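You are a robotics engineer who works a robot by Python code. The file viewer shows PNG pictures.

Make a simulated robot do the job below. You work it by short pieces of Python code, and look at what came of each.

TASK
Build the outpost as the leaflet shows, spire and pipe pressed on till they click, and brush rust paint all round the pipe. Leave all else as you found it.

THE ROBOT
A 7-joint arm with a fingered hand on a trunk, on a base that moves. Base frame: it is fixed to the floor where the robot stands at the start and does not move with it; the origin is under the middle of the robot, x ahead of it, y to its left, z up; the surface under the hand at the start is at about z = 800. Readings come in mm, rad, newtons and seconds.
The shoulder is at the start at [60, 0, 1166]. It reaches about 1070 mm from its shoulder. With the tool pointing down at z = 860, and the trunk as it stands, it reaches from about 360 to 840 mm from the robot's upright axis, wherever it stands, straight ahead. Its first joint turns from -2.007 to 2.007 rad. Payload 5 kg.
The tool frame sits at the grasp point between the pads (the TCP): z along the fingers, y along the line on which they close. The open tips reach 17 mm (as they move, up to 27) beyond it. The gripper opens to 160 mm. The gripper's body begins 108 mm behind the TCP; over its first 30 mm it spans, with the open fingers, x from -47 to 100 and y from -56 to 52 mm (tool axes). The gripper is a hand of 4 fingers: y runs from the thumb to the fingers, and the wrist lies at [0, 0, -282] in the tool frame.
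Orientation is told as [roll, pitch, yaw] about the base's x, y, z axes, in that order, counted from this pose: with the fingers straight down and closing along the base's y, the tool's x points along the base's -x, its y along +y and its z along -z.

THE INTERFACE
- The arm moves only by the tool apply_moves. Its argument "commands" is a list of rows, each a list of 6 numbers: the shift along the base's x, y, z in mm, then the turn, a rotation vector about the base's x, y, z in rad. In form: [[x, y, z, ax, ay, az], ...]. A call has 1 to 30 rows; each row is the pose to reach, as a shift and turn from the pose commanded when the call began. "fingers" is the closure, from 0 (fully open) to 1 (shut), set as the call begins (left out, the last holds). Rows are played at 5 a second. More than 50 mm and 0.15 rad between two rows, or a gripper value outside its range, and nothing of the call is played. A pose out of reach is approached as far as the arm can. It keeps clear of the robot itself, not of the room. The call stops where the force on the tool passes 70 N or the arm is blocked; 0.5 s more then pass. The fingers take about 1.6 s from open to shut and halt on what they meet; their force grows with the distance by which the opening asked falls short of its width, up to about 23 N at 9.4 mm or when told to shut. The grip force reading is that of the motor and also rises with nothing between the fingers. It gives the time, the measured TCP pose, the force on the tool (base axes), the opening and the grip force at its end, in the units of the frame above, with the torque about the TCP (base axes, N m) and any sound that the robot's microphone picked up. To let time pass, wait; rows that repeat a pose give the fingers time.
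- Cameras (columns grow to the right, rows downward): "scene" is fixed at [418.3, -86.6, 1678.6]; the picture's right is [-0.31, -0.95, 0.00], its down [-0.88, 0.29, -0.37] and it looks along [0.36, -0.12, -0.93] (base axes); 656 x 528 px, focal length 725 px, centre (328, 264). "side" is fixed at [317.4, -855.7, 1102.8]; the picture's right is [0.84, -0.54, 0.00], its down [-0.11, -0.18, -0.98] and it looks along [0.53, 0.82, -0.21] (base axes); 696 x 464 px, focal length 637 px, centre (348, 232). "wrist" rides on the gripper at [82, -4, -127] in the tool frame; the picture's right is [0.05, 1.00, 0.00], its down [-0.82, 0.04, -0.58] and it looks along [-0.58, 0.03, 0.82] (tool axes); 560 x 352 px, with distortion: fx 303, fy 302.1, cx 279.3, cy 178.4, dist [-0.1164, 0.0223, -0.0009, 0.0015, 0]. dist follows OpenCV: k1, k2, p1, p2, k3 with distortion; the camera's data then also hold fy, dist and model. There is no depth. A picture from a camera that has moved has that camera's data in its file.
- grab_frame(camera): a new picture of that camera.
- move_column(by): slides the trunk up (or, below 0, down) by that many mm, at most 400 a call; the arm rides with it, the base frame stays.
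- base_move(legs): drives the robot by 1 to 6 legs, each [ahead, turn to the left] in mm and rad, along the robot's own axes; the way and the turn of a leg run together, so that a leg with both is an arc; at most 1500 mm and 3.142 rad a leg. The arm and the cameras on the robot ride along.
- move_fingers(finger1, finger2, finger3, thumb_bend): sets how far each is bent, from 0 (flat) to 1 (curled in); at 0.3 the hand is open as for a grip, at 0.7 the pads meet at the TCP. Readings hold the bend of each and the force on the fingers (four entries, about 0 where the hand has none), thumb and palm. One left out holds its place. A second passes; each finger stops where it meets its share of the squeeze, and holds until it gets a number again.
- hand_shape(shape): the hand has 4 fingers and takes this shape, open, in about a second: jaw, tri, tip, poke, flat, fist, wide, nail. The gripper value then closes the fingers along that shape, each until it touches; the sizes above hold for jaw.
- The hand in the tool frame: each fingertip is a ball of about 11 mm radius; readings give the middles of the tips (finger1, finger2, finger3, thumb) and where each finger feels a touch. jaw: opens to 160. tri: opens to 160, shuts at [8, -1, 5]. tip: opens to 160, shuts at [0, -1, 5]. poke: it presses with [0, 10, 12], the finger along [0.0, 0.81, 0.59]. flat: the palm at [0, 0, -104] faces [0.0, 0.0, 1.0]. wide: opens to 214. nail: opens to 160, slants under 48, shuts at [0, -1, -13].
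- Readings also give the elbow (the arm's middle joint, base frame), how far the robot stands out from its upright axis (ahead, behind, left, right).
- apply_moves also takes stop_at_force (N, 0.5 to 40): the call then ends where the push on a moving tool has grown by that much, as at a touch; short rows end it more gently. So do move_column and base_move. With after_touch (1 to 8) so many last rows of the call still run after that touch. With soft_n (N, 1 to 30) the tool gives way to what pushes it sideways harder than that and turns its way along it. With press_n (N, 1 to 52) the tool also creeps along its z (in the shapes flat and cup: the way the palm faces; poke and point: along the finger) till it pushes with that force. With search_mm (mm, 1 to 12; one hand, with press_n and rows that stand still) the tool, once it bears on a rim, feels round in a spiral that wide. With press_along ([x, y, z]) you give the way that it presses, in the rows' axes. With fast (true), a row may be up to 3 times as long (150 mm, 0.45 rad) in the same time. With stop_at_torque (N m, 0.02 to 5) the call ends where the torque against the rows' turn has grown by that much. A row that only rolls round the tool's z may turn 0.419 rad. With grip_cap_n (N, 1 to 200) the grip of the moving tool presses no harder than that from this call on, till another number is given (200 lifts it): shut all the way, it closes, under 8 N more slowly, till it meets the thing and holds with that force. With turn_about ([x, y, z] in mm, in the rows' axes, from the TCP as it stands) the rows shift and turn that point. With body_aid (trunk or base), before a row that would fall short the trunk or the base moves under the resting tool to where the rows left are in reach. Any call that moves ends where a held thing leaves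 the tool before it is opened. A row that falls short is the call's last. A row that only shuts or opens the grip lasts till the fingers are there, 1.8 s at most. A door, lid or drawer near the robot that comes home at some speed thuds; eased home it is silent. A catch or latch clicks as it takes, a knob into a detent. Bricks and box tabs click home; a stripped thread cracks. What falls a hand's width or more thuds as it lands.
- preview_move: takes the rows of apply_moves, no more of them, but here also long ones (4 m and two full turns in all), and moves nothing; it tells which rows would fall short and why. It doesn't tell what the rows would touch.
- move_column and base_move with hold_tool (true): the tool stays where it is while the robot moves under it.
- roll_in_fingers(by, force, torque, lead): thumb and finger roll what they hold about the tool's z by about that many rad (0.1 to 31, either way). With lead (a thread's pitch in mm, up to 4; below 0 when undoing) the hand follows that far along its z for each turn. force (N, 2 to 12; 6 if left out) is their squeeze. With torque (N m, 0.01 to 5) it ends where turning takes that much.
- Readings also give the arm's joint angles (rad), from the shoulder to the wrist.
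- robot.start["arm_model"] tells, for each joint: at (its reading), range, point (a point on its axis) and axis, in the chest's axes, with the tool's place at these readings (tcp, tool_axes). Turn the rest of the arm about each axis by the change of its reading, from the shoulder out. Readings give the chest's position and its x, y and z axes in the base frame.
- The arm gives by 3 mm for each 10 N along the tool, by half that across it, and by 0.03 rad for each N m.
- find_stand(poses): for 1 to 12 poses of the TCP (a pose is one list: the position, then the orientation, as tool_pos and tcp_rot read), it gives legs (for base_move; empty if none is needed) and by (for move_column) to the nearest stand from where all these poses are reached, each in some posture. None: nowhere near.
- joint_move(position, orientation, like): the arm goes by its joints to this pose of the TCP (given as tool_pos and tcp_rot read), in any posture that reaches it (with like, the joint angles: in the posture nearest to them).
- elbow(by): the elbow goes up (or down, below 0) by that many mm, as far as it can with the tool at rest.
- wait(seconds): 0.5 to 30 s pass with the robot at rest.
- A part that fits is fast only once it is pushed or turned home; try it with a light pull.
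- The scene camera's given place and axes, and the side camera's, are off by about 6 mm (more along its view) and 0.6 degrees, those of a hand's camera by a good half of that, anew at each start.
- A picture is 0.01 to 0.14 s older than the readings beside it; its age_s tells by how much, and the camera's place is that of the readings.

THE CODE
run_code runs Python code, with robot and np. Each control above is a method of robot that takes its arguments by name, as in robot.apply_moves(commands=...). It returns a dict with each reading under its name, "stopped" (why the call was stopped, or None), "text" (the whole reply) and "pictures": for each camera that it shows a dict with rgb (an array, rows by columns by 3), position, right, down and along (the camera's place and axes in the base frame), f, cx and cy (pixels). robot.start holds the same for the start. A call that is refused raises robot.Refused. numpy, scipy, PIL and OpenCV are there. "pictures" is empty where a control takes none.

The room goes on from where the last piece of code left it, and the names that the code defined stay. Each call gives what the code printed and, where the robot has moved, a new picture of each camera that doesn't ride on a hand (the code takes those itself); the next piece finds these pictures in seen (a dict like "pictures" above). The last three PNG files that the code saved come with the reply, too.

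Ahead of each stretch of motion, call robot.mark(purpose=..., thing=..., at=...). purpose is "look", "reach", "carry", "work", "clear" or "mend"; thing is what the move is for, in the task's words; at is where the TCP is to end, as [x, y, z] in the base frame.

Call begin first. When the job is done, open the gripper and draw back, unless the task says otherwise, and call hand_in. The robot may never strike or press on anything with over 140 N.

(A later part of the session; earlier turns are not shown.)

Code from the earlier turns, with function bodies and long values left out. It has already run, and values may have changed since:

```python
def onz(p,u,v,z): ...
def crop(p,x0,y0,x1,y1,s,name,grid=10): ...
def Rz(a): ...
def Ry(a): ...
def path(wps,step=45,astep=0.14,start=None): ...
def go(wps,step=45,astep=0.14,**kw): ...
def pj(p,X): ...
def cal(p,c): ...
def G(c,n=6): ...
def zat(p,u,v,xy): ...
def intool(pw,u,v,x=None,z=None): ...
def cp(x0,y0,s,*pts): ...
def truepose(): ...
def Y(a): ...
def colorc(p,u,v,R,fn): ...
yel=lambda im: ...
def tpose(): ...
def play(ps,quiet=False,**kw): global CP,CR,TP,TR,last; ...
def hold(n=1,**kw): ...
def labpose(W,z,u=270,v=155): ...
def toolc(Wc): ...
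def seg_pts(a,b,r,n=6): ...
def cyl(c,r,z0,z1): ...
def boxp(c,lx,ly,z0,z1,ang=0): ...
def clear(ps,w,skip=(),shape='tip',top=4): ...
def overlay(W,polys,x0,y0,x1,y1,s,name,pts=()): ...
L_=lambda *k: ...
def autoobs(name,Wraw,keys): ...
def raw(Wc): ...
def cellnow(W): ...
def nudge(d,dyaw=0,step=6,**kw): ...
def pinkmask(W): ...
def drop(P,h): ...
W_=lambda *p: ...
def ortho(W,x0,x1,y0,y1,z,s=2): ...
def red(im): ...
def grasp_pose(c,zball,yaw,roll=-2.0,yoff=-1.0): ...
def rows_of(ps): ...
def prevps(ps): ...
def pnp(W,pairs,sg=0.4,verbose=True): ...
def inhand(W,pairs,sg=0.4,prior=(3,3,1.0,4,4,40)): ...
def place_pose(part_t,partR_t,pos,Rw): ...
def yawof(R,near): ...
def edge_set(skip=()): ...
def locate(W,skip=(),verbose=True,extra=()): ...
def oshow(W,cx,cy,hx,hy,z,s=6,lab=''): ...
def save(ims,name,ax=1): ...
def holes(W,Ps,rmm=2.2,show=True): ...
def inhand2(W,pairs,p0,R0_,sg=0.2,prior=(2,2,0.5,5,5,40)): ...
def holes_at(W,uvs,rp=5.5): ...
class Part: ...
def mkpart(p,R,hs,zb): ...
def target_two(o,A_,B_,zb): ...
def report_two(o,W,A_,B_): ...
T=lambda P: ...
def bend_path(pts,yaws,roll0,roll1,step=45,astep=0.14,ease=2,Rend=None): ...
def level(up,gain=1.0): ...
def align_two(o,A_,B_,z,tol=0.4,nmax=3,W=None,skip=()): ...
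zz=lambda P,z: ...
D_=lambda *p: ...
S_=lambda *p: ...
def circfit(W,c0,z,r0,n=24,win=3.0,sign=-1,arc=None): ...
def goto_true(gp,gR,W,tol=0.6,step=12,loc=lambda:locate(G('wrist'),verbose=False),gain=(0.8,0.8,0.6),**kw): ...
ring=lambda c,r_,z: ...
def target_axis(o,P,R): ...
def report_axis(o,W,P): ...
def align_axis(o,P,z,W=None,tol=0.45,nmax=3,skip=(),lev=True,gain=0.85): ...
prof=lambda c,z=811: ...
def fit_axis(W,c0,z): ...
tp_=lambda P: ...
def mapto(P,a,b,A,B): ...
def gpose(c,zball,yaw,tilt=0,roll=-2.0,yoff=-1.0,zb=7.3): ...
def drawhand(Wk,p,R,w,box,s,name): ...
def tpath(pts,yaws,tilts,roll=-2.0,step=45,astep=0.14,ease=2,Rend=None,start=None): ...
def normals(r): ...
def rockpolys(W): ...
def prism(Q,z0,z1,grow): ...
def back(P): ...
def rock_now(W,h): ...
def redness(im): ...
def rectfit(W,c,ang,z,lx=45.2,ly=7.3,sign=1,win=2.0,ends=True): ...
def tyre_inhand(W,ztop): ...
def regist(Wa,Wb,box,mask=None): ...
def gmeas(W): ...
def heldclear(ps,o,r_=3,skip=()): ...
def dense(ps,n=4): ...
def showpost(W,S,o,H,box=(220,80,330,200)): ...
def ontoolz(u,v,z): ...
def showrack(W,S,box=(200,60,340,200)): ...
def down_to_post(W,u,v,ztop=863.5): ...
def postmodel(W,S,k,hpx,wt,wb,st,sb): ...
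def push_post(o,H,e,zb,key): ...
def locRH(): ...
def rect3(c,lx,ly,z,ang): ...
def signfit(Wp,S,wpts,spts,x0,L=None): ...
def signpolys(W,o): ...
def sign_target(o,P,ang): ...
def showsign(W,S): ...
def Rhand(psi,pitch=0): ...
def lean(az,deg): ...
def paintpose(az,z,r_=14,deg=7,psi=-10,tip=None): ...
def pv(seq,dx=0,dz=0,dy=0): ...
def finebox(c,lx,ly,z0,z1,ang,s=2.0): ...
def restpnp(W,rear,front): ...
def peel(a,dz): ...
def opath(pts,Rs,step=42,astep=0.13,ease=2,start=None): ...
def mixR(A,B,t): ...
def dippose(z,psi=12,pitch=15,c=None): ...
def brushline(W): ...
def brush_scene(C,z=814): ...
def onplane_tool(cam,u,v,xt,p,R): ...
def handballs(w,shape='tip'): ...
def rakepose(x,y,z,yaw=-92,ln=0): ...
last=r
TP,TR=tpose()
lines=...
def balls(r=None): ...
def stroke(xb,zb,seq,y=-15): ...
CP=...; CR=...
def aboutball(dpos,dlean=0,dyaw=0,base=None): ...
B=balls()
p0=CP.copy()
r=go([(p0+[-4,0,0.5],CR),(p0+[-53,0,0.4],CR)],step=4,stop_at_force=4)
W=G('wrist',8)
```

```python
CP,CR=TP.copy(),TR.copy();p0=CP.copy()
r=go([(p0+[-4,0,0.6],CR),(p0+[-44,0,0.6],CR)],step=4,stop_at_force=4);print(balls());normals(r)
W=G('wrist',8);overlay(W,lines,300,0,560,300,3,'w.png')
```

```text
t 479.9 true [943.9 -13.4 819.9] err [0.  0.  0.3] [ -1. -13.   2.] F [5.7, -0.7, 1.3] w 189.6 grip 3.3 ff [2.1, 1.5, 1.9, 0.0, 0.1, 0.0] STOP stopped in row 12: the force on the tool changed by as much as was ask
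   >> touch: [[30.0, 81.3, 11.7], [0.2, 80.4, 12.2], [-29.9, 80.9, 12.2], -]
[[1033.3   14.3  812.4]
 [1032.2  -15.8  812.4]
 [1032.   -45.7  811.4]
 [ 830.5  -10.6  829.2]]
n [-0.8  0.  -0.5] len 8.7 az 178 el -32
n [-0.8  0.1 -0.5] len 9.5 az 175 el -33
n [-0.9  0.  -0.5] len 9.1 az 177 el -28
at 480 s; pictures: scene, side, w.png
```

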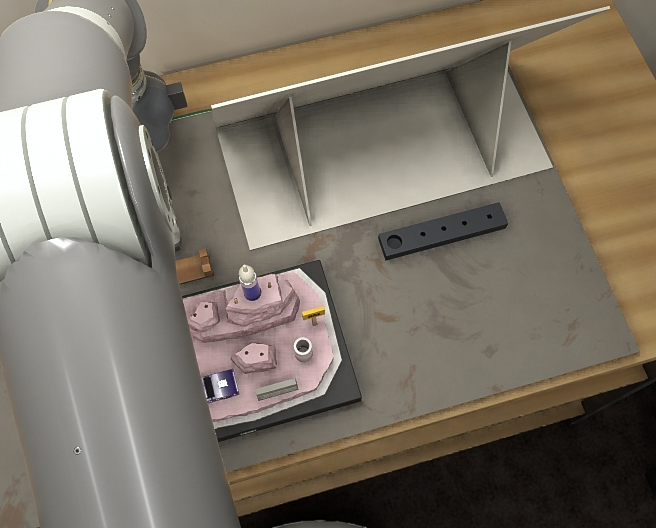

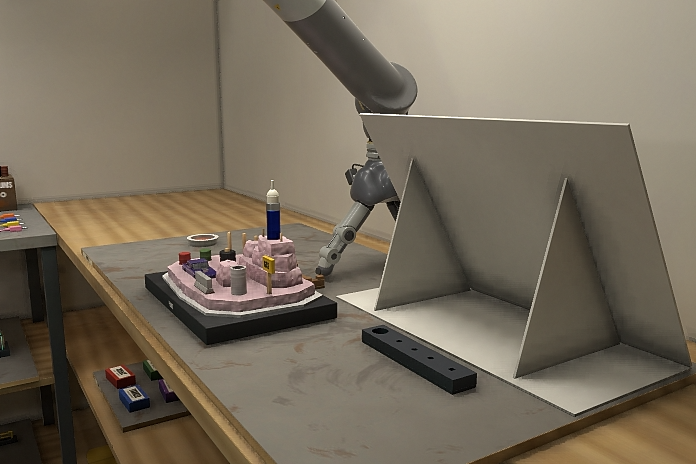

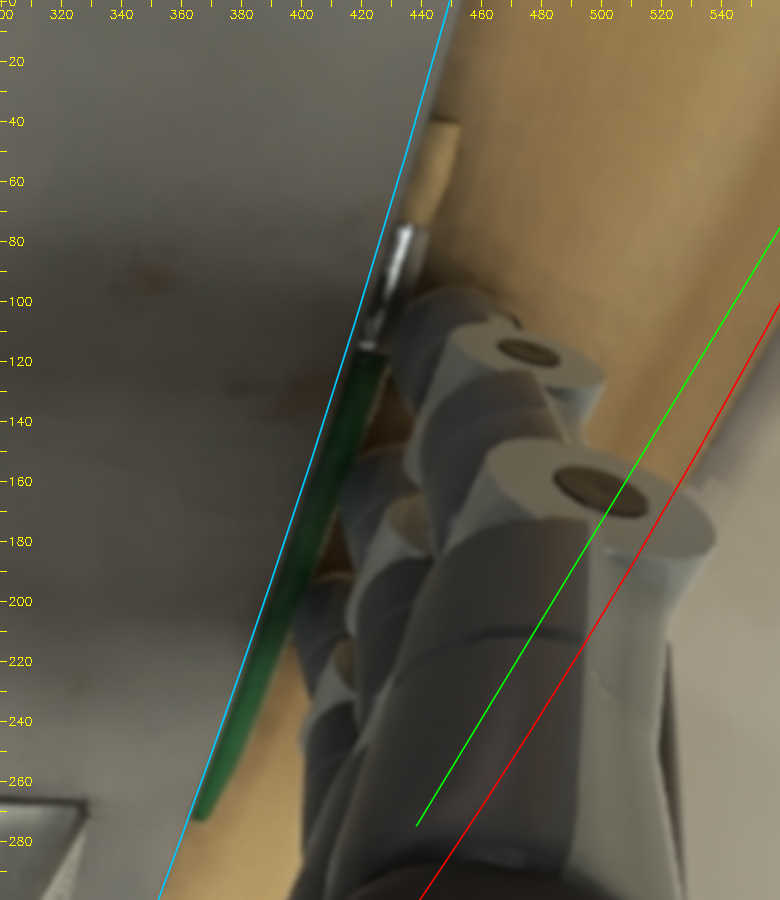

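```python
def climb(phi0=31,s1=6.3,rho=14,r_=5.0,Rb=9.7,n1=10,n2=10,s3=2.5):
    L=r_+Rb;out=[];ph0=np.radians(phi0);b0=np.array([L*np.cos(ph0),0,L*np.sin(ph0)])
    def add(c,ph,ro): out.append(aboutball(np.array(c)+[L*np.cos(ph),0,L*np.sin(ph)]-b0,ro))
    for i in range(1,n1+1):
        t=i/n1;ro=rho*t;ph=ph0+(s1*t-Rb*np.radians(ro))/L;add([0,0,s1*t],ph,ro)
    ph1=ph
    for i in range(1,n2+1):
        a=np.pi/2*i/n2;ph=ph1+a*r_/L;add([-r_+r_*np.cos(a),0,s1+r_*np.sin(a)],ph,rho)
    for i in range(1,4):
        s=s3*i/3;add([-r_-s,0,s1+r_],ph+s/L,rho)
    return out
ps=climb();fb=np.array(last['fingertips'][1]);print([np.round((p+R@fb)[[0,2]],1).tolist() for p,R in ps]);clear(ps,0,shape='rake')
if prevps(ps):
    r=play(ps,press_n=5.5,press_along=[-float(np.cos(np.radians(40))),0,-float(np.sin(np.radians(40)))]);print(balls());normals(r)
    W=G('wrist',8);overlay(W,lines,280,0,560,300,3,'w.png')
```

```text
[[1031.9, 811.9], [1031.6, 812.9], [1031.4, 813.8], [1031.2, 814.8], [1030.9, 815.7], [1030.7, 816.7], [1030.4, 817.6], [1030.2, 818.5], [1029.9, 819.4], [1029.6, 820.3], [1029.0, 821.6], [1028.2, 822.9], [1027.2, 824.1], [1026.2, 825.2], [1025.0, 826.2], [1023.7, 827.0], [1022.3, 827.7], [1020.8, 828.3], [1019.3, 828.7], [1017.8, 829.0], [1016.1, 829.2], [1014.5, 829.3], [1012.8, 829.4]]
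clearance [('rest', 18.3), ('wall', 30.3), ('stand', 35.5), ('board', 59.4)]
every row is in reach
t 483.5 true [934.8 -14.5 850.4] err [0. 0. 0.] [  2. -14.   2.] F [4.5, 0.6, 3.8] w 190.3 grip 2.4 ff [2.6, 2.0, 1.0, 0.0, 0.1, 0.1] STOP stopped in row 16: the held thing left the tool; the commanded pose is
   >> touch: [[30.0, 87.9, 15.7], [0.0, 87.1, 16.5], [-30.4, 87.6, 16.2], -]
[[1019.7   13.3  821.7]
 [1018.6  -16.9  821.9]
 [1018.2  -46.7  820.9]
 [ 827.   -11.8  886.8]]
n [-0.3  0.  -0.9] len 8.6 az 177 el -70
n [-0.4  0.  -0.9] len 9.6 az 174 el -69
n [-0.4 -0.  -0.9] len 8.4 az -176 el -67
at 483 s; pictures: scene, side, w.png
```

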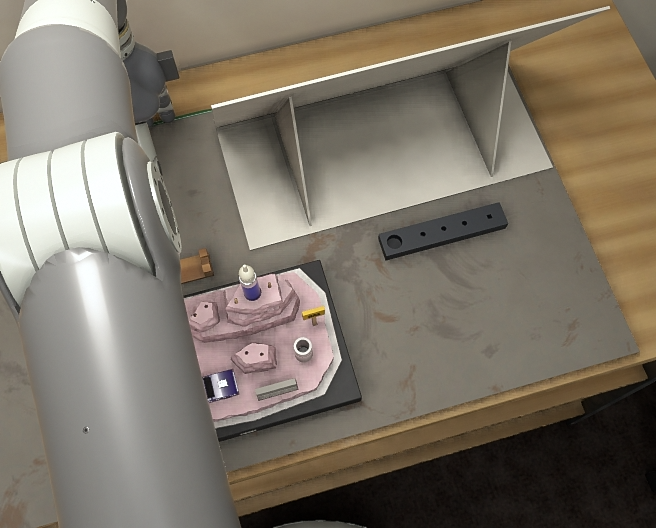

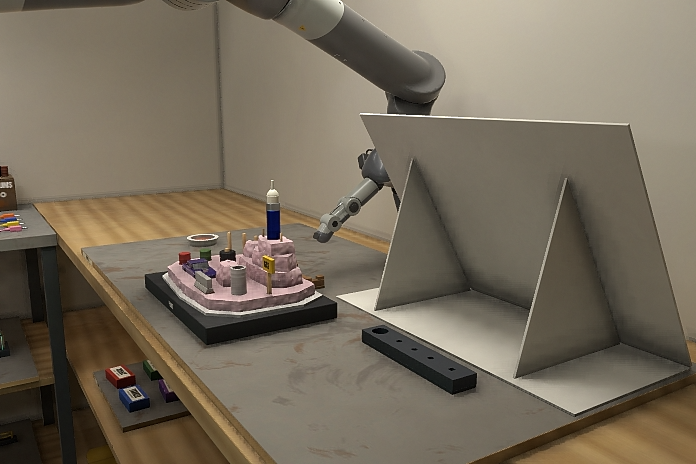

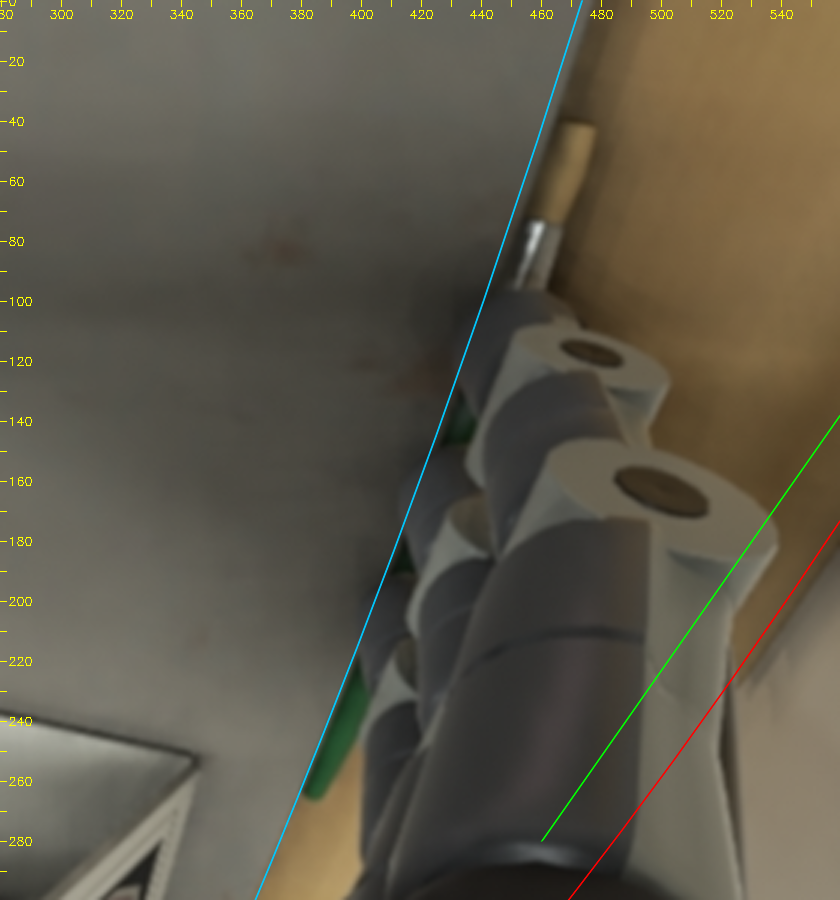

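```python
CP,CR=TP.copy(),TR.copy()
B=balls();fb=np.array(last['fingertips'][1])
def ballpose(x,z,ln,y=-16,yaw=-91.5,fb=np.array([0,90.2,5.6])):
    R=Ry(ln)@Y(yaw);return np.array([x,y,z])-R@fb,R
ps=path([ballpose(1024,826,13.5),ballpose(1036,824,6),ballpose(1041,814,1.2)],step=9,astep=0.08)
r=play(ps);print(balls())
if r['stopped']:
    CP,CR=TP.copy(),TR.copy();r=go([ballpose(1036,824,6),ballpose(1041,814,1.2)],step=9,astep=0.08);print(balls())
W=G('wrist',8);overlay(W,lines,280,0,560,300,3,'w.png')
```

```text
t 484.7 true [939.6 -14.  842.4] err [-6.2 -0.3 -1.4] [  3. 116.  -1.] F [-0.6, -0.3, -0.3] w 191.7 grip 0.1 ff [0.0, 0.1, 0.0, 0.0, 0.0, 0.0] STOP stopped in row 4: the held thing left the tool; the commanded pose is 
[[1028.6   13.3  820.6]
 [1028.1  -16.3  820.5]
 [1026.3  -46.3  820.4]
 [ 829.5  -10.9  871.2]]
t 485.7 true [951.4 -13.6 820.5] err [ 0.4  0.  -1. ] [-1.  2. -0.] F [0.2, 0.6, 0.0] w 191.6 grip 0.0 ff [0.1, 0.1, 0.1, 0.0, 0.0, 0.0] 
[[1042.7   13.7  812.6]
 [1042.2  -15.9  812.6]
 [1040.4  -46.   812.4]
 [ 838.2  -10.5  831.9]]
at 486 s; pictures: scene, side, w.png
```

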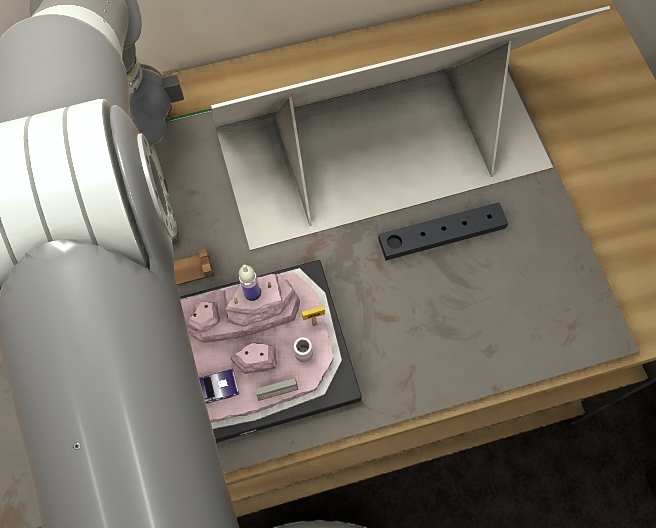

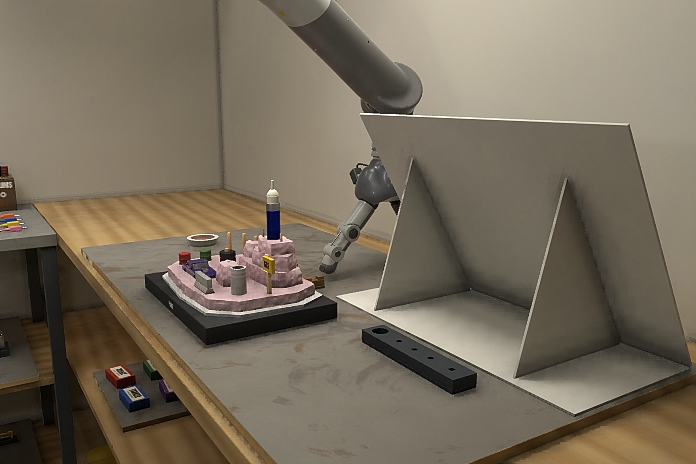

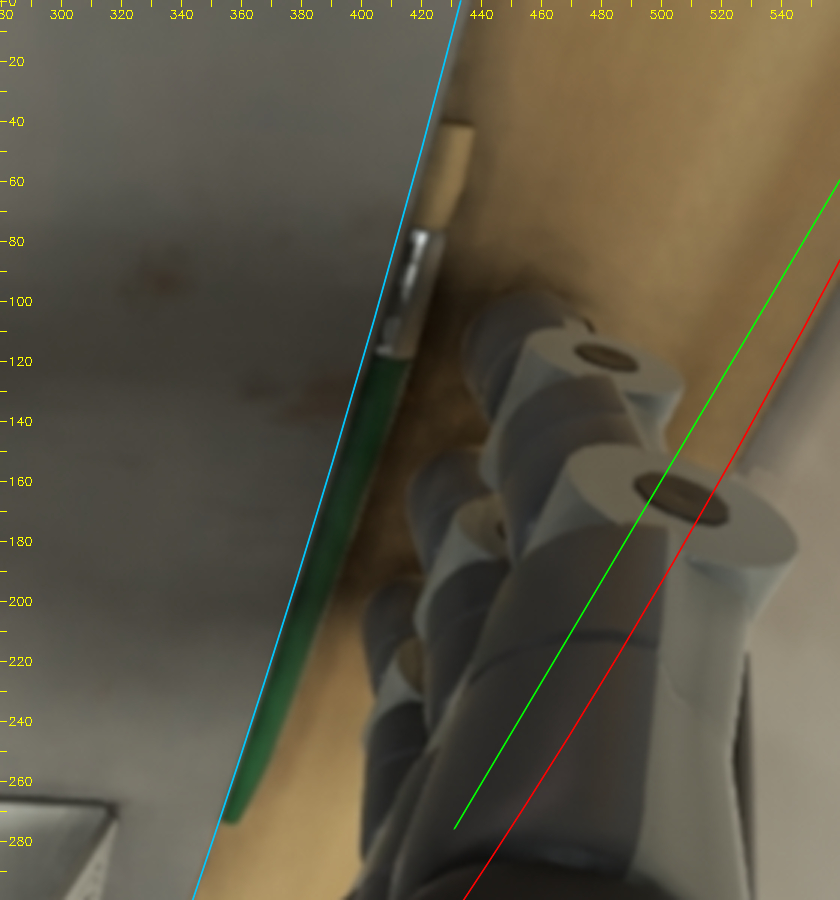

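```python
print(tpose()[0],CP)
p0=CP.copy()
r=go([(p0+[-3,0,-1.6],CR),(p0+[-6,0,-2.6],CR),(p0+[-16,0,-2.8],CR)],step=1.6,stop_at_force=5);print(balls());normals(r)
Wc0=G('wrist',8);Cc0=G('scene',8)
```

```text
[951.4 -13.6 820.5] [951.  -13.6 821.5]
t 488.4 true [942.2 -13.4 819.6] err [-0.   0.3  0.8] [-1. -6. -1.] F [2.7, 0.0, 1.7] w 191.6 grip 0.7 ff [0.7, 0.8, 0.5, 0.1, 0.0, 0.1] STOP stopped in row 11: the force on the tool changed by as much as was ask
   >> touch: [[30.9, 82.2, 10.5], [-0.3, 81.8, 10.6], [-29.8, 81.7, 10.8], -]
[[1033.6   13.9  812.5]
 [1033.1  -15.7  812.5]
 [1031.3  -45.8  812.3]
 [ 828.9  -10.2  830.1]]
n [-0.9  0.1 -0.5] len 9.8 az 171 el -28
n [-0.9 -0.  -0.5] len 10.4 az -179 el -27
n [-0.9  0.  -0.5] len 9.5 az 177 el -29
at 488 s; pictures: scene, side
```

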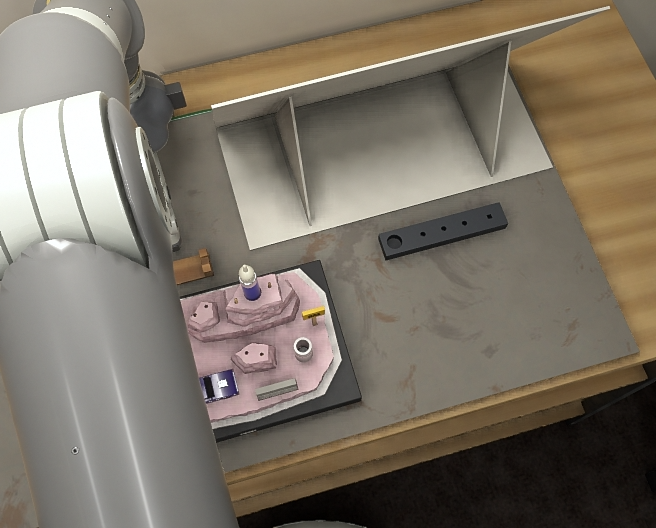

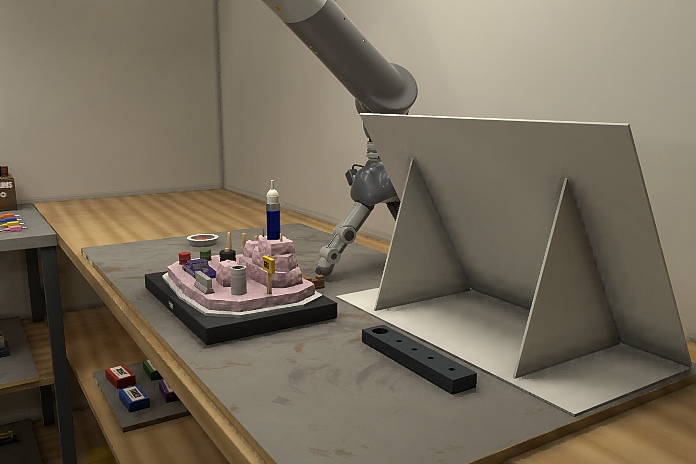

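```python
p0=CP.copy()
r=play([(p0+[0.3,0,-1.3],CR),(p0+[0.3,0,-2.4],CR),(p0+[-0.7,0,-2.5],CR),(p0+[-1.6,0,-2.5],CR)]);print(balls());normals(r)
Wc0=G('wrist',8);Cc0=G('scene',8)
```

```text
t 489.1 true [942.4 -13.9 818.4] err [-0.2 -0.2  0. ] [-1. -6.  0.] F [1.8, -0.6, 0.3] w 191.9 grip 1.6 ff [1.3, 0.7, 0.9, 0.0, 0.0, 0.1] STOP stopped in row 2: the held thing left the tool; the commanded pose is 
   >> touch: [[29.5, 83.8, 10.8], [0.3, 83.2, 10.1], [-30.2, 83.1, 8.6], -]
[[1033.7   13.5  811.4]
 [1034.   -15.6  810.9]
 [1033.3  -45.6  812.4]
 [ 829.   -10.8  828.9]]
n [-0.8 -0.  -0.6] len 8.6 az -180 el -36
n [-0.9 -0.  -0.4] len 9.5 az -179 el -24
n [-0.9 -0.1 -0.4] len 9.6 az -176 el -23
at 489 s; pictures: scene, side
```

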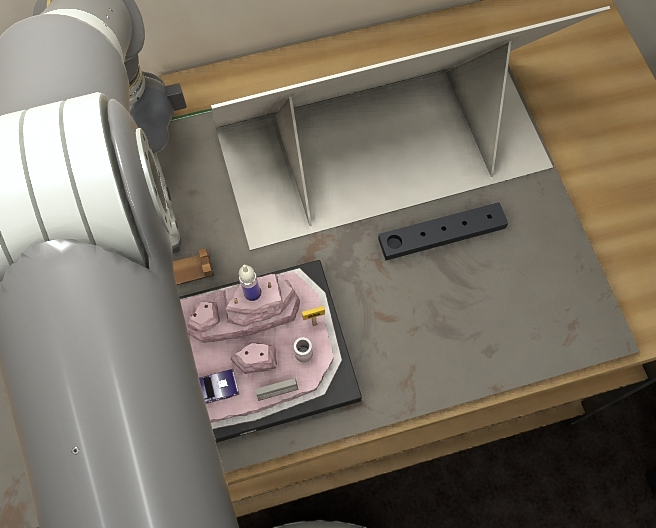

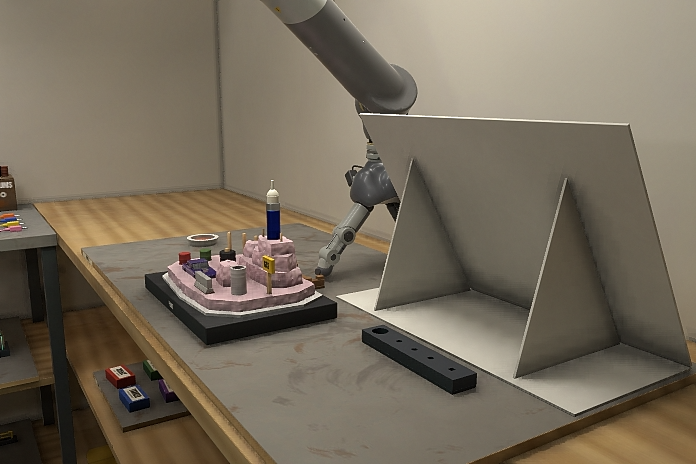

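```python
CP,CR=TP.copy(),TR.copy()
def rise(phi0,ds,dro,n,r_=5.0,Rb=9.9):
    L=r_+Rb;ph0=np.radians(phi0);b0=np.array([L*np.cos(ph0),0,L*np.sin(ph0)]);out=[]
    for i in range(1,n+1):
        t=i/n;ph=ph0+(ds*t-Rb*np.radians(dro*t))/L;out.append(aboutball(np.array([0,0,ds*t])+[L*np.cos(ph),0,L*np.sin(ph)]-b0,dro*t))
    return out
def along(a): return [-float(np.cos(np.radians(a))),0,-float(np.sin(np.radians(a)))]
def brushaxis(r,L=14.9):
    out=[]
    for l in r['text'].split('\n'):
        if l.startswith('touch'):
            T=eval(l[6:].replace('-,','None,').replace(', -]',', None]'))
            for t,c in zip(T[:3],r['fingertips'][:3]):
                if t is not None:
                    n=TR@(np.array(t)-np.array(c));n/=np.linalg.norm(n);out.append(TP+TR@np.array(c)+L*n)
    print('brush axis by touch',np.round(out,1).tolist())
ps=[(CP+[-1.0,0,0],CR)]*2+[(p+[-1.0,0,0],R) for p,R in rise(24,3.8,8.5,6)]
r=play(ps,press_n=5,press_along=along(12));print(balls());normals(r);brushaxis(r)
W=G('wrist',8);C1=G('scene',8)
save([crop(Cc0,160,100,220,130,10,'a.png'),crop(C1,160,100,220,130,10,'a.png')],'a.png',ax=0);overlay(W,lines,280,0,560,300,3,'w.png')
```

```text
t 491.2 true [937.8 -14.3 837.5] err [0. 0. 0.] [ -2. -11.   2.] F [0.7, -0.5, 1.6] w 191.9 grip 0.9 ff [1.2, 0.2, 1.1, 0.0, 0.0, 0.0] 
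   >> touch: [[30.3, 88.6, 15.7], -, [-30.3, 89.7, 15.4], -]
[[1027.3   13.2  817.9]
 [1028.4  -15.9  818.6]
 [1025.8  -46.7  817.9]
 [ 827.   -11.4  863.3]]
n [-0.3  0.1 -0.9] len 10.2 az 170 el -69
n [-0.3 -0.  -1. ] len 9.4 az -180 el -75
brush axis by touch [[1022.1, 14.1, 804.0], [1022.0, -46.8, 803.5]]
at 491 s; pictures: scene, side, a.png, w.png
```

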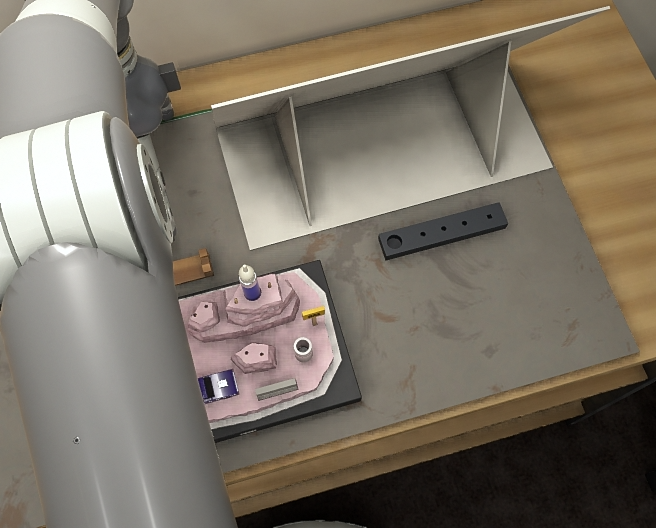

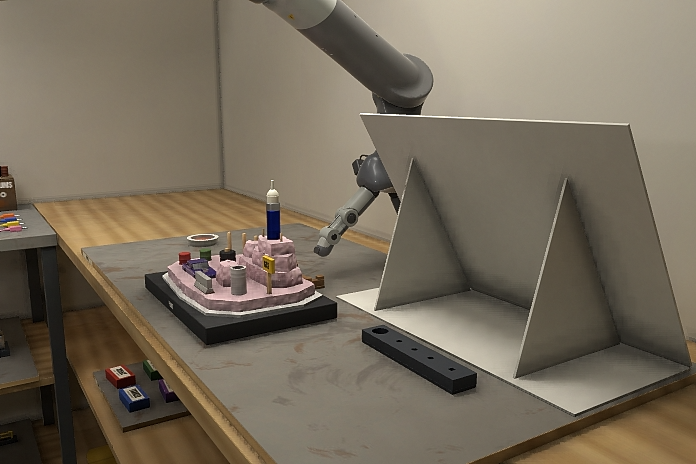

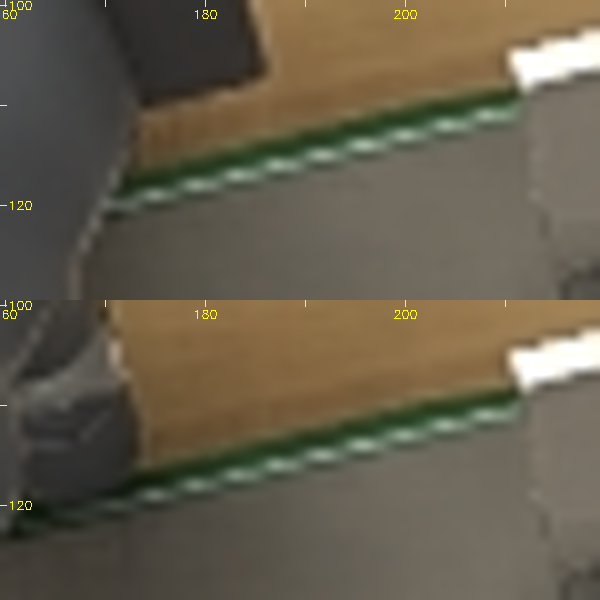

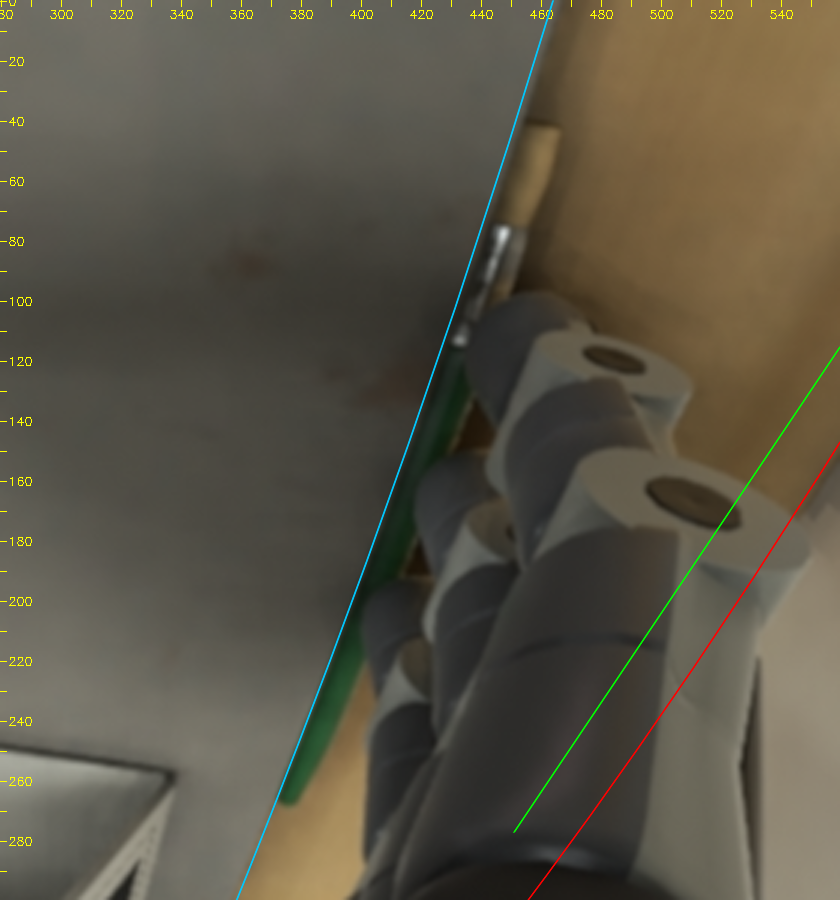

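```python
def gonofalse(wps,**kw):
    global CP,CR
    for i in range(3):
        r=go(wps,**kw)
        if r['stopped'] and 'held thing' in r['stopped']:
            CP,CR=TP.copy(),TR.copy();wps=wps[-1:]
        else: break
    return r
CP,CR=TP.copy(),TR.copy()
r=gonofalse([ballpose(1035,817.5,6),ballpose(1036.5,811.3,1.3)],step=7,astep=0.07,grip_cap_n=11);print(balls());normals(r)
W=G('wrist',8);overlay(W,lines,280,0,560,300,3,'w.png')
```

```text
t 492.0 true [938.6 -12.7 838.5] err [0.6 1.6 1.2] [ 2. 46. -0.] F [2.0, -0.1, 1.4] w 190.7 grip 1.2 ff [1.3, 0.5, 0.3, 0.1, 0.0, 0.0] STOP stopped in row 2: the held thing left the tool; the commanded pose is 
   >> touch: [[29.9, 88.1, 14.4], [-0.3, 87.8, 15.1], [-30.6, 87.8, 16.2], -]
t 493.2 true [945.6 -12.4 818.8] err [-0.9  1.2 -0.1] [-4. -5.  3.] F [0.1, 0.4, 2.4] w 189.9 grip 0.9 ff [1.9, 0.1, 0.8, 0.1, 0.0, 0.0] 
   >> touch: [[30.4, 86.1, 14.2], -, [-29.4, 85.5, 13.8], -]
[[1034.7   14.8  810. ]
 [1036.1  -14.8  810.9]
 [1034.4  -44.8  809.8]
 [ 832.3   -9.6  829.6]]
n [-0.3  0.1 -0.9] len 7.5 az 158 el -68
n [-0.6  0.1 -0.8] len 7.5 az 169 el -54
at 493 s; pictures: scene, side, w.png
```

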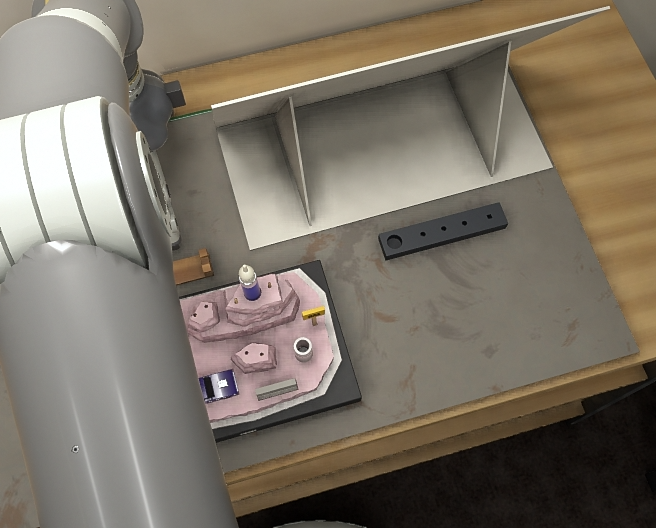

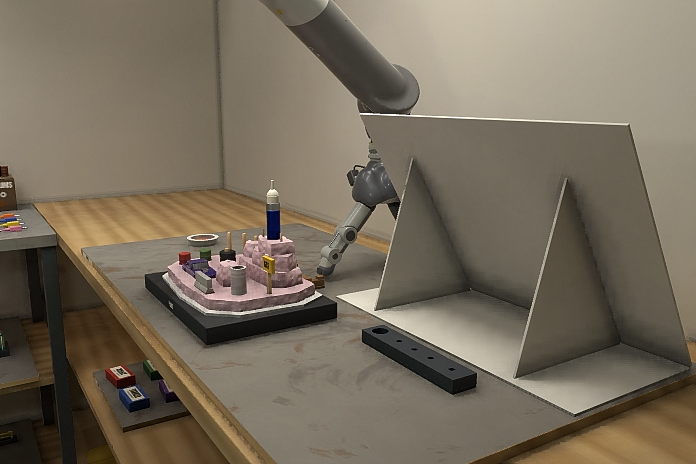

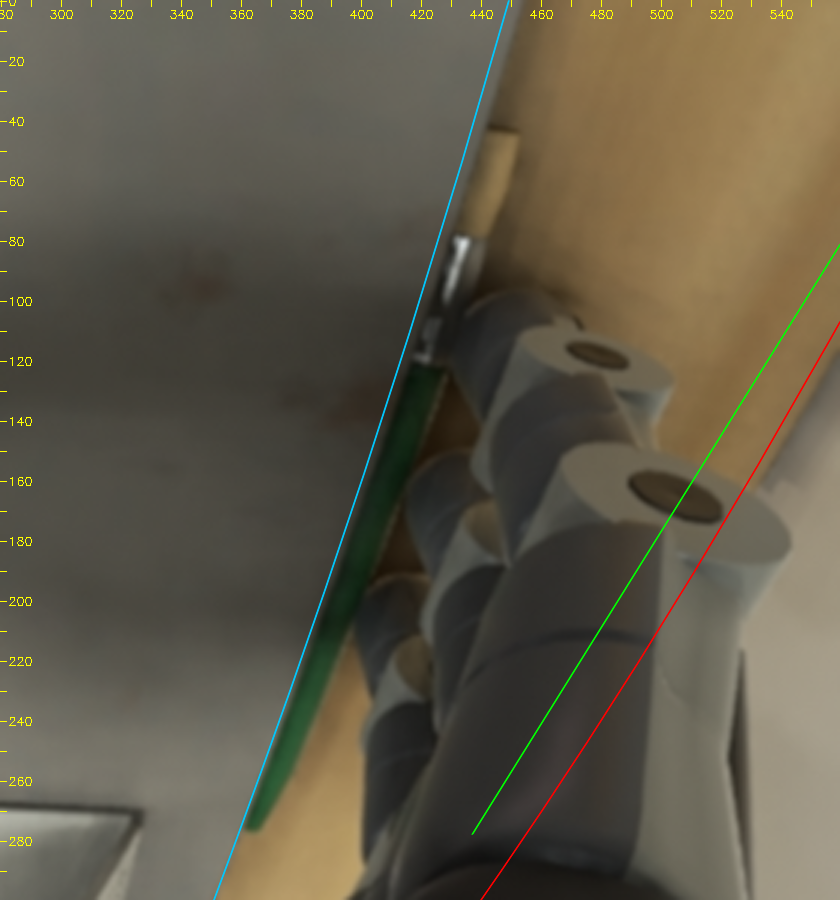

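```python
r=robot.move_fingers(finger1=0.66,finger2=0.66,finger3=0.66);last=r;TP,TR=tpose()
print(r['finger forces'],r['force'],r['fingertips'],[l for l in r['text'].split('\n') if l.startswith(('bend','touch'))]);print(TP,CP,balls());normals(r);brushaxis(r)
Cc0=G('scene',8)
```

```text
[0.0, 3.8, 0.0, 0.1, 0.0, 0.0] [3.1, -0.7, 2.2] [[29.2, 92.1, 4.8], [-0.7, 86.9, 6.5], [-30.0, 90.8, 5.1], [0.1, -113.5, -8.8]] ['bend: [0.29, 0.32, 0.3, 0.0]', 'touch: [-, [-0.3, 83.5, 12.7], -, -]']
[946.4 -13.3 818.2] [946.5 -13.6 818.9] [[1039.1   13.7  811.7]
 [1033.2  -16.1  810.2]
 [1036.4  -45.5  811.7]
 [ 833.1  -10.4  829. ]]
n [-0.5  0.1 -0.9] len 7.1 az 173 el -60
brush axis by touch [[1025.8, -15.2, 797.3]]
at 494 s; pictures: scene, side
```

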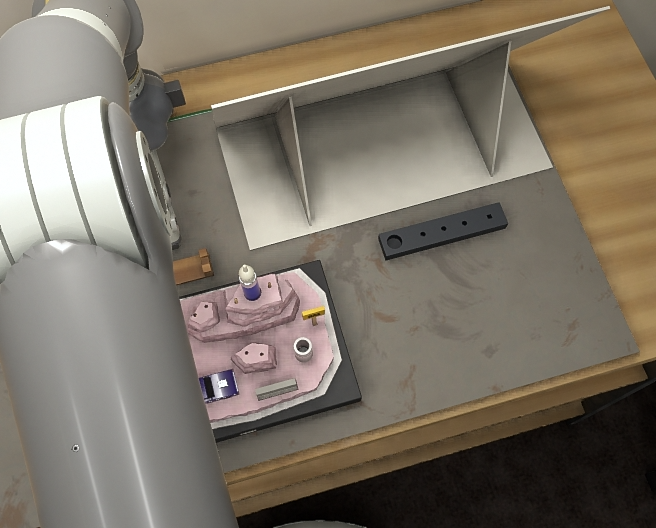

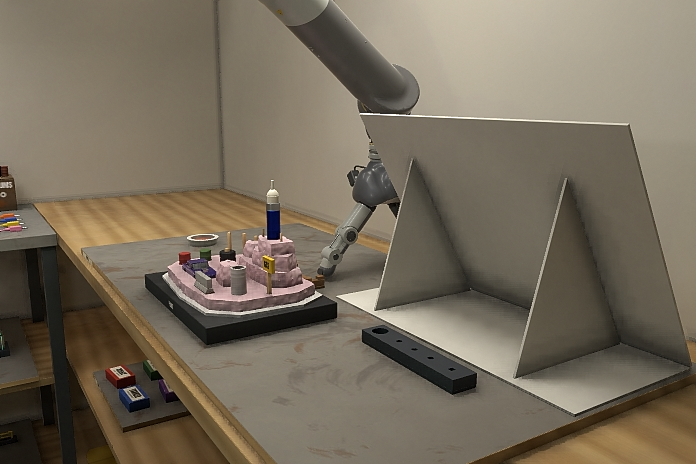

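```python
def frep(r):
    global last,TP,TR
    last=r;TP,TR=tpose();print(r['clock'],r['finger forces'],r['force'],r['fingertips'][:3],[l for l in r['text'].split('\n') if l.startswith(('bend','touch'))]);print(balls()[:3].round(1).tolist());normals(r);brushaxis(r)
frep(robot.wait(seconds=1.0))
```

```text
495.0 [0.0, 3.8, 0.0, 0.1, 0.1, 0.0] [2.9, 0.3, 2.0] [[29.2, 92.1, 4.8], [-0.7, 86.9, 6.5], [-30.0, 90.8, 5.1]] ['bend: [0.29, 0.32, 0.3, 0.0]', 'touch: [-, [0.1, 82.7, 13.4], -, -]']
[[1039.2, 13.7, 811.8], [1033.2, -16.1, 810.4], [1036.4, -45.5, 811.9]]
n [-0.5  0.1 -0.8] len 8.1 az 169 el -57
brush axis by touch [[1025.3, -14.5, 797.8]]
at 495 s; pictures: scene, side
```

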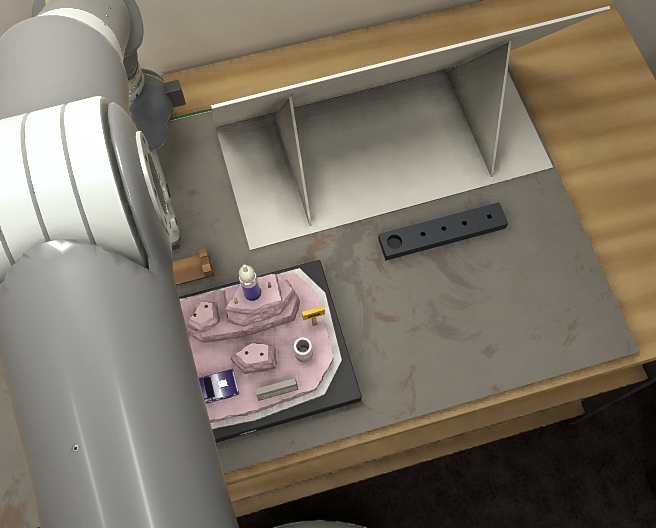

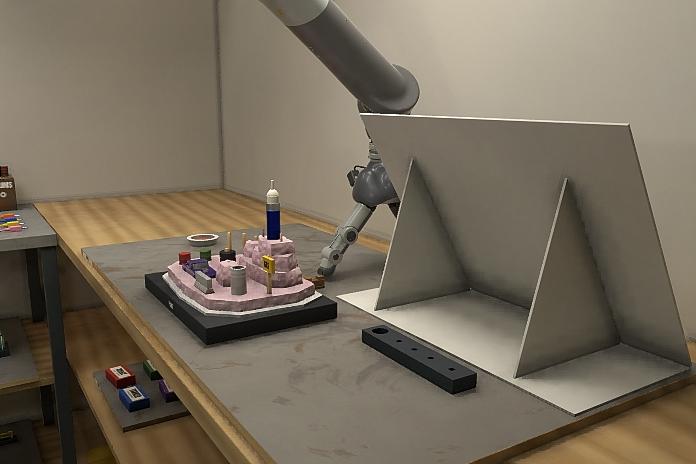

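```python
frep(robot.move_fingers(finger1=0.66,finger3=0.66))
```

```text
496.1 [3.0, 2.1, 2.3, 0.0, 0.1, 0.1] [5.9, -0.3, 3.3] [[29.9, 84.5, 7.7], [-0.3, 85.3, 8.1], [-29.7, 85.3, 7.1]] ['bend: [0.32, 0.32, 0.33, 0.0]', 'touch: [[30.0, 81.5, 13.4], [0.1, 80.6, 12.6], [-30.1, 76.7, 10.9], -]']
[[1033.7, 14.1, 811.1], [1033.8, -16.1, 810.8], [1033.1, -45.5, 812.0]]
n [-0.5  0.  -0.9] len 6.4 az 177 el -61
n [-0.7  0.1 -0.7] len 6.5 az 174 el -43
n [-0.9 -0.  -0.4] len 9.4 az -179 el -23
brush axis by touch [[1026.6, 14.4, 798.0], [1022.9, -15.0, 800.7], [1019.4, -45.9, 806.1]]
at 496 s; pictures: scene, side
```

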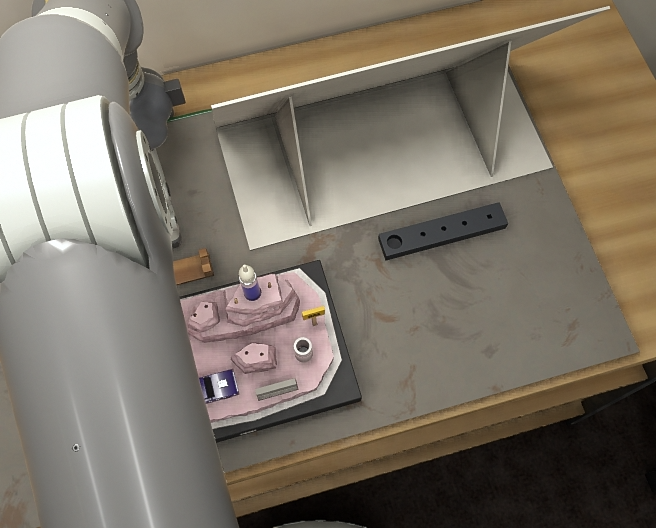

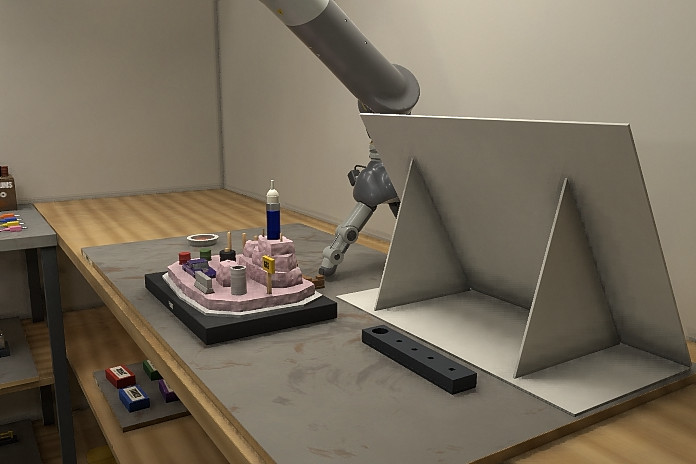

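```python
p0=CP.copy()
r=play([(p0+[-0.2*i,0,0.9*i],CR) for i in (1,2,3,4)]+[(p0+[-0.8,0,3.6],CR)],quiet=True);print(r['stopped']);frep(r)
C1=G('scene',8);W=G('wrist',8)
save([crop(Cc0,160,100,220,130,10,'a.png'),crop(C1,160,100,220,130,10,'a.png')],'a.png',ax=0);overlay(W,lines,280,0,560,300,3,'w.png')
```

```text
None
497.2 [2.2, 2.3, 2.3, 0.1, 0.1, 0.1] [7.8, 0.3, 1.3] [[30.1, 85.3, 7.0], [-0.3, 85.3, 8.1], [-29.7, 85.3, 7.1]] ['bend: [0.32, 0.32, 0.33, 0.0]', 'touch: [[30.2, 78.3, 11.6], [-0.2, 78.4, 12.3], [-30.5, 76.8, 12.3], -]']
[[1032.9, 14.8, 812.7], [1032.2, -15.6, 811.7], [1031.5, -45.0, 812.9]]
n [-0.8  0.  -0.5] len 8.4 az 178 el -32
n [-0.9  0.  -0.5] len 8.1 az 178 el -30
n [-0.9 -0.1 -0.5] len 10.0 az -176 el -30
brush axis by touch [[1020.4, 15.2, 804.7], [1019.4, -15.1, 804.2], [1018.7, -45.9, 805.3]]
at 497 s; pictures: scene, side, a.png, w.png
```

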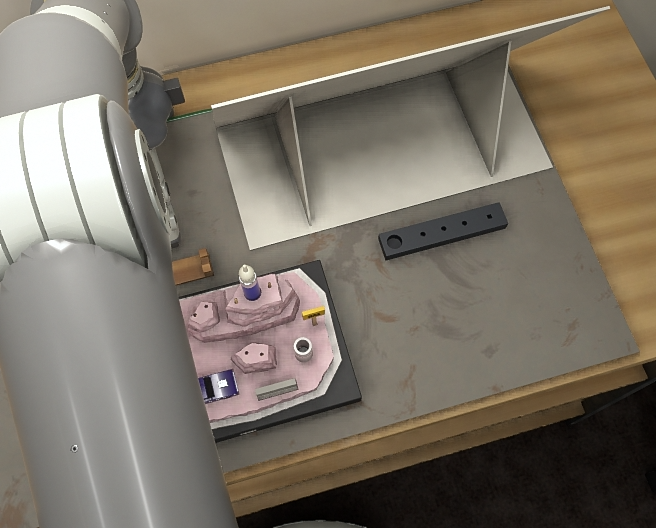

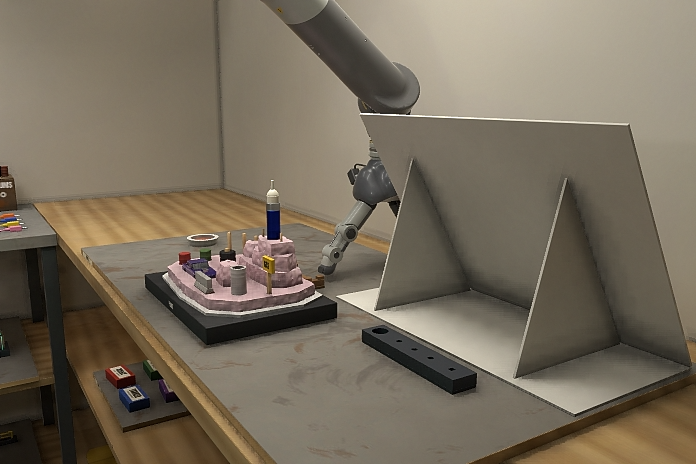

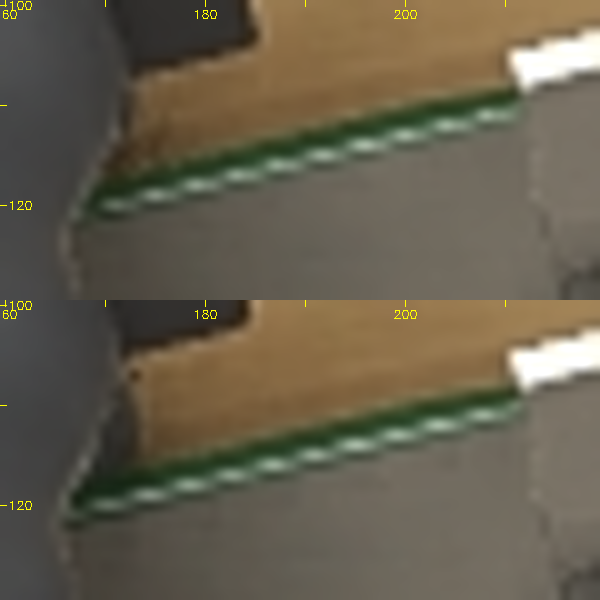

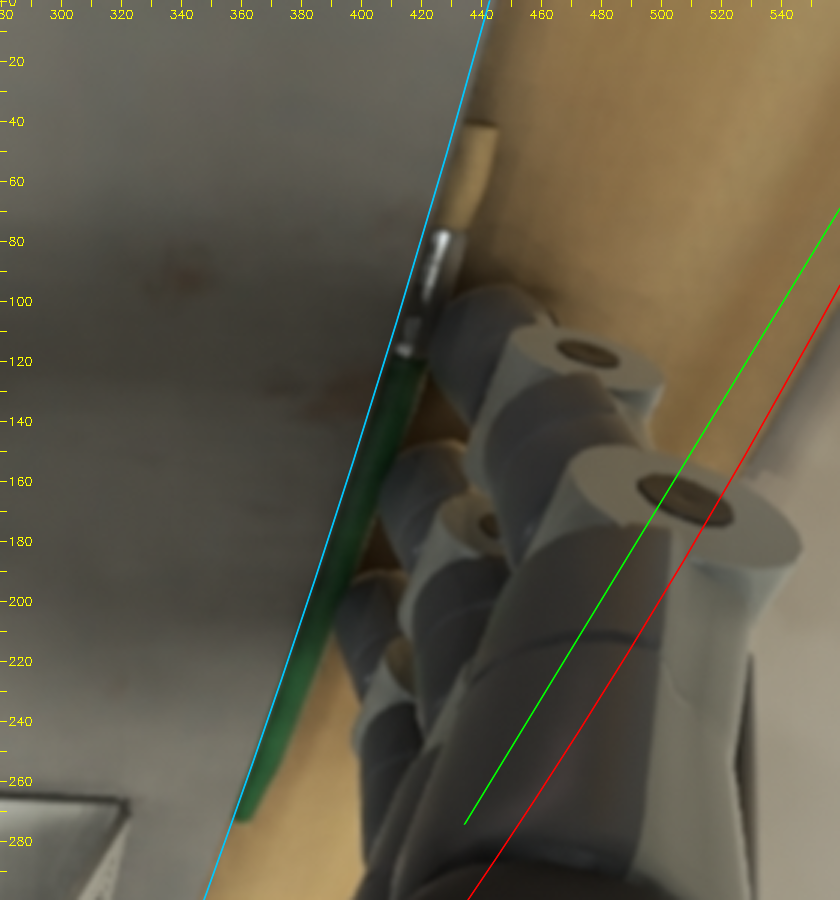

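```python
p0=CP.copy()
r=play([(p0+[-0.25*i,0,1.0*i],CR) for i in (1,2,3,4)]+[(p0+[-1.0,0,4.0],CR)]*3,quiet=True);print(r['stopped'],[l for l in r['text'].split('\n') if l.startswith('mean')]);frep(r)
C1=G('scene',8);W=G('wrist',8)
save([crop(Cc0,160,100,220,130,10,'a.png'),crop(C1,160,100,220,130,10,'a.png')],'a.png',ax=0);overlay(W,lines,280,0,560,300,3,'w.png')
```

```text
None ['mean force: [3.34, 0.17, 2.8]']
498.8 [1.4, 2.0, 0.9, 0.0, 0.0, 0.0] [3.7, 0.0, 3.5] [[29.7, 82.0, 8.3], [0.4, 82.6, 9.4], [-30.1, 81.6, 7.7]] ['bend: [0.34, 0.34, 0.34, 0.0]', 'touch: [[30.2, 78.5, 16.9], [-0.1, 78.2, 17.5], [-29.4, 78.5, 17.0], -]']
[[1027.7, 13.2, 818.2], [1027.7, -16.2, 817.3], [1026.0, -46.6, 819.1]]
n [-0.4  0.1 -0.9] len 9.3 az 172 el -67
n [-0.5 -0.1 -0.9] len 9.2 az -174 el -60
n [-0.3  0.1 -0.9] len 9.8 az 167 el -70
brush axis by touch [[1021.9, 14.0, 804.5], [1020.3, -16.9, 804.3], [1021.1, -45.5, 805.1]]
at 499 s; pictures: scene, side, a.png, w.png
```

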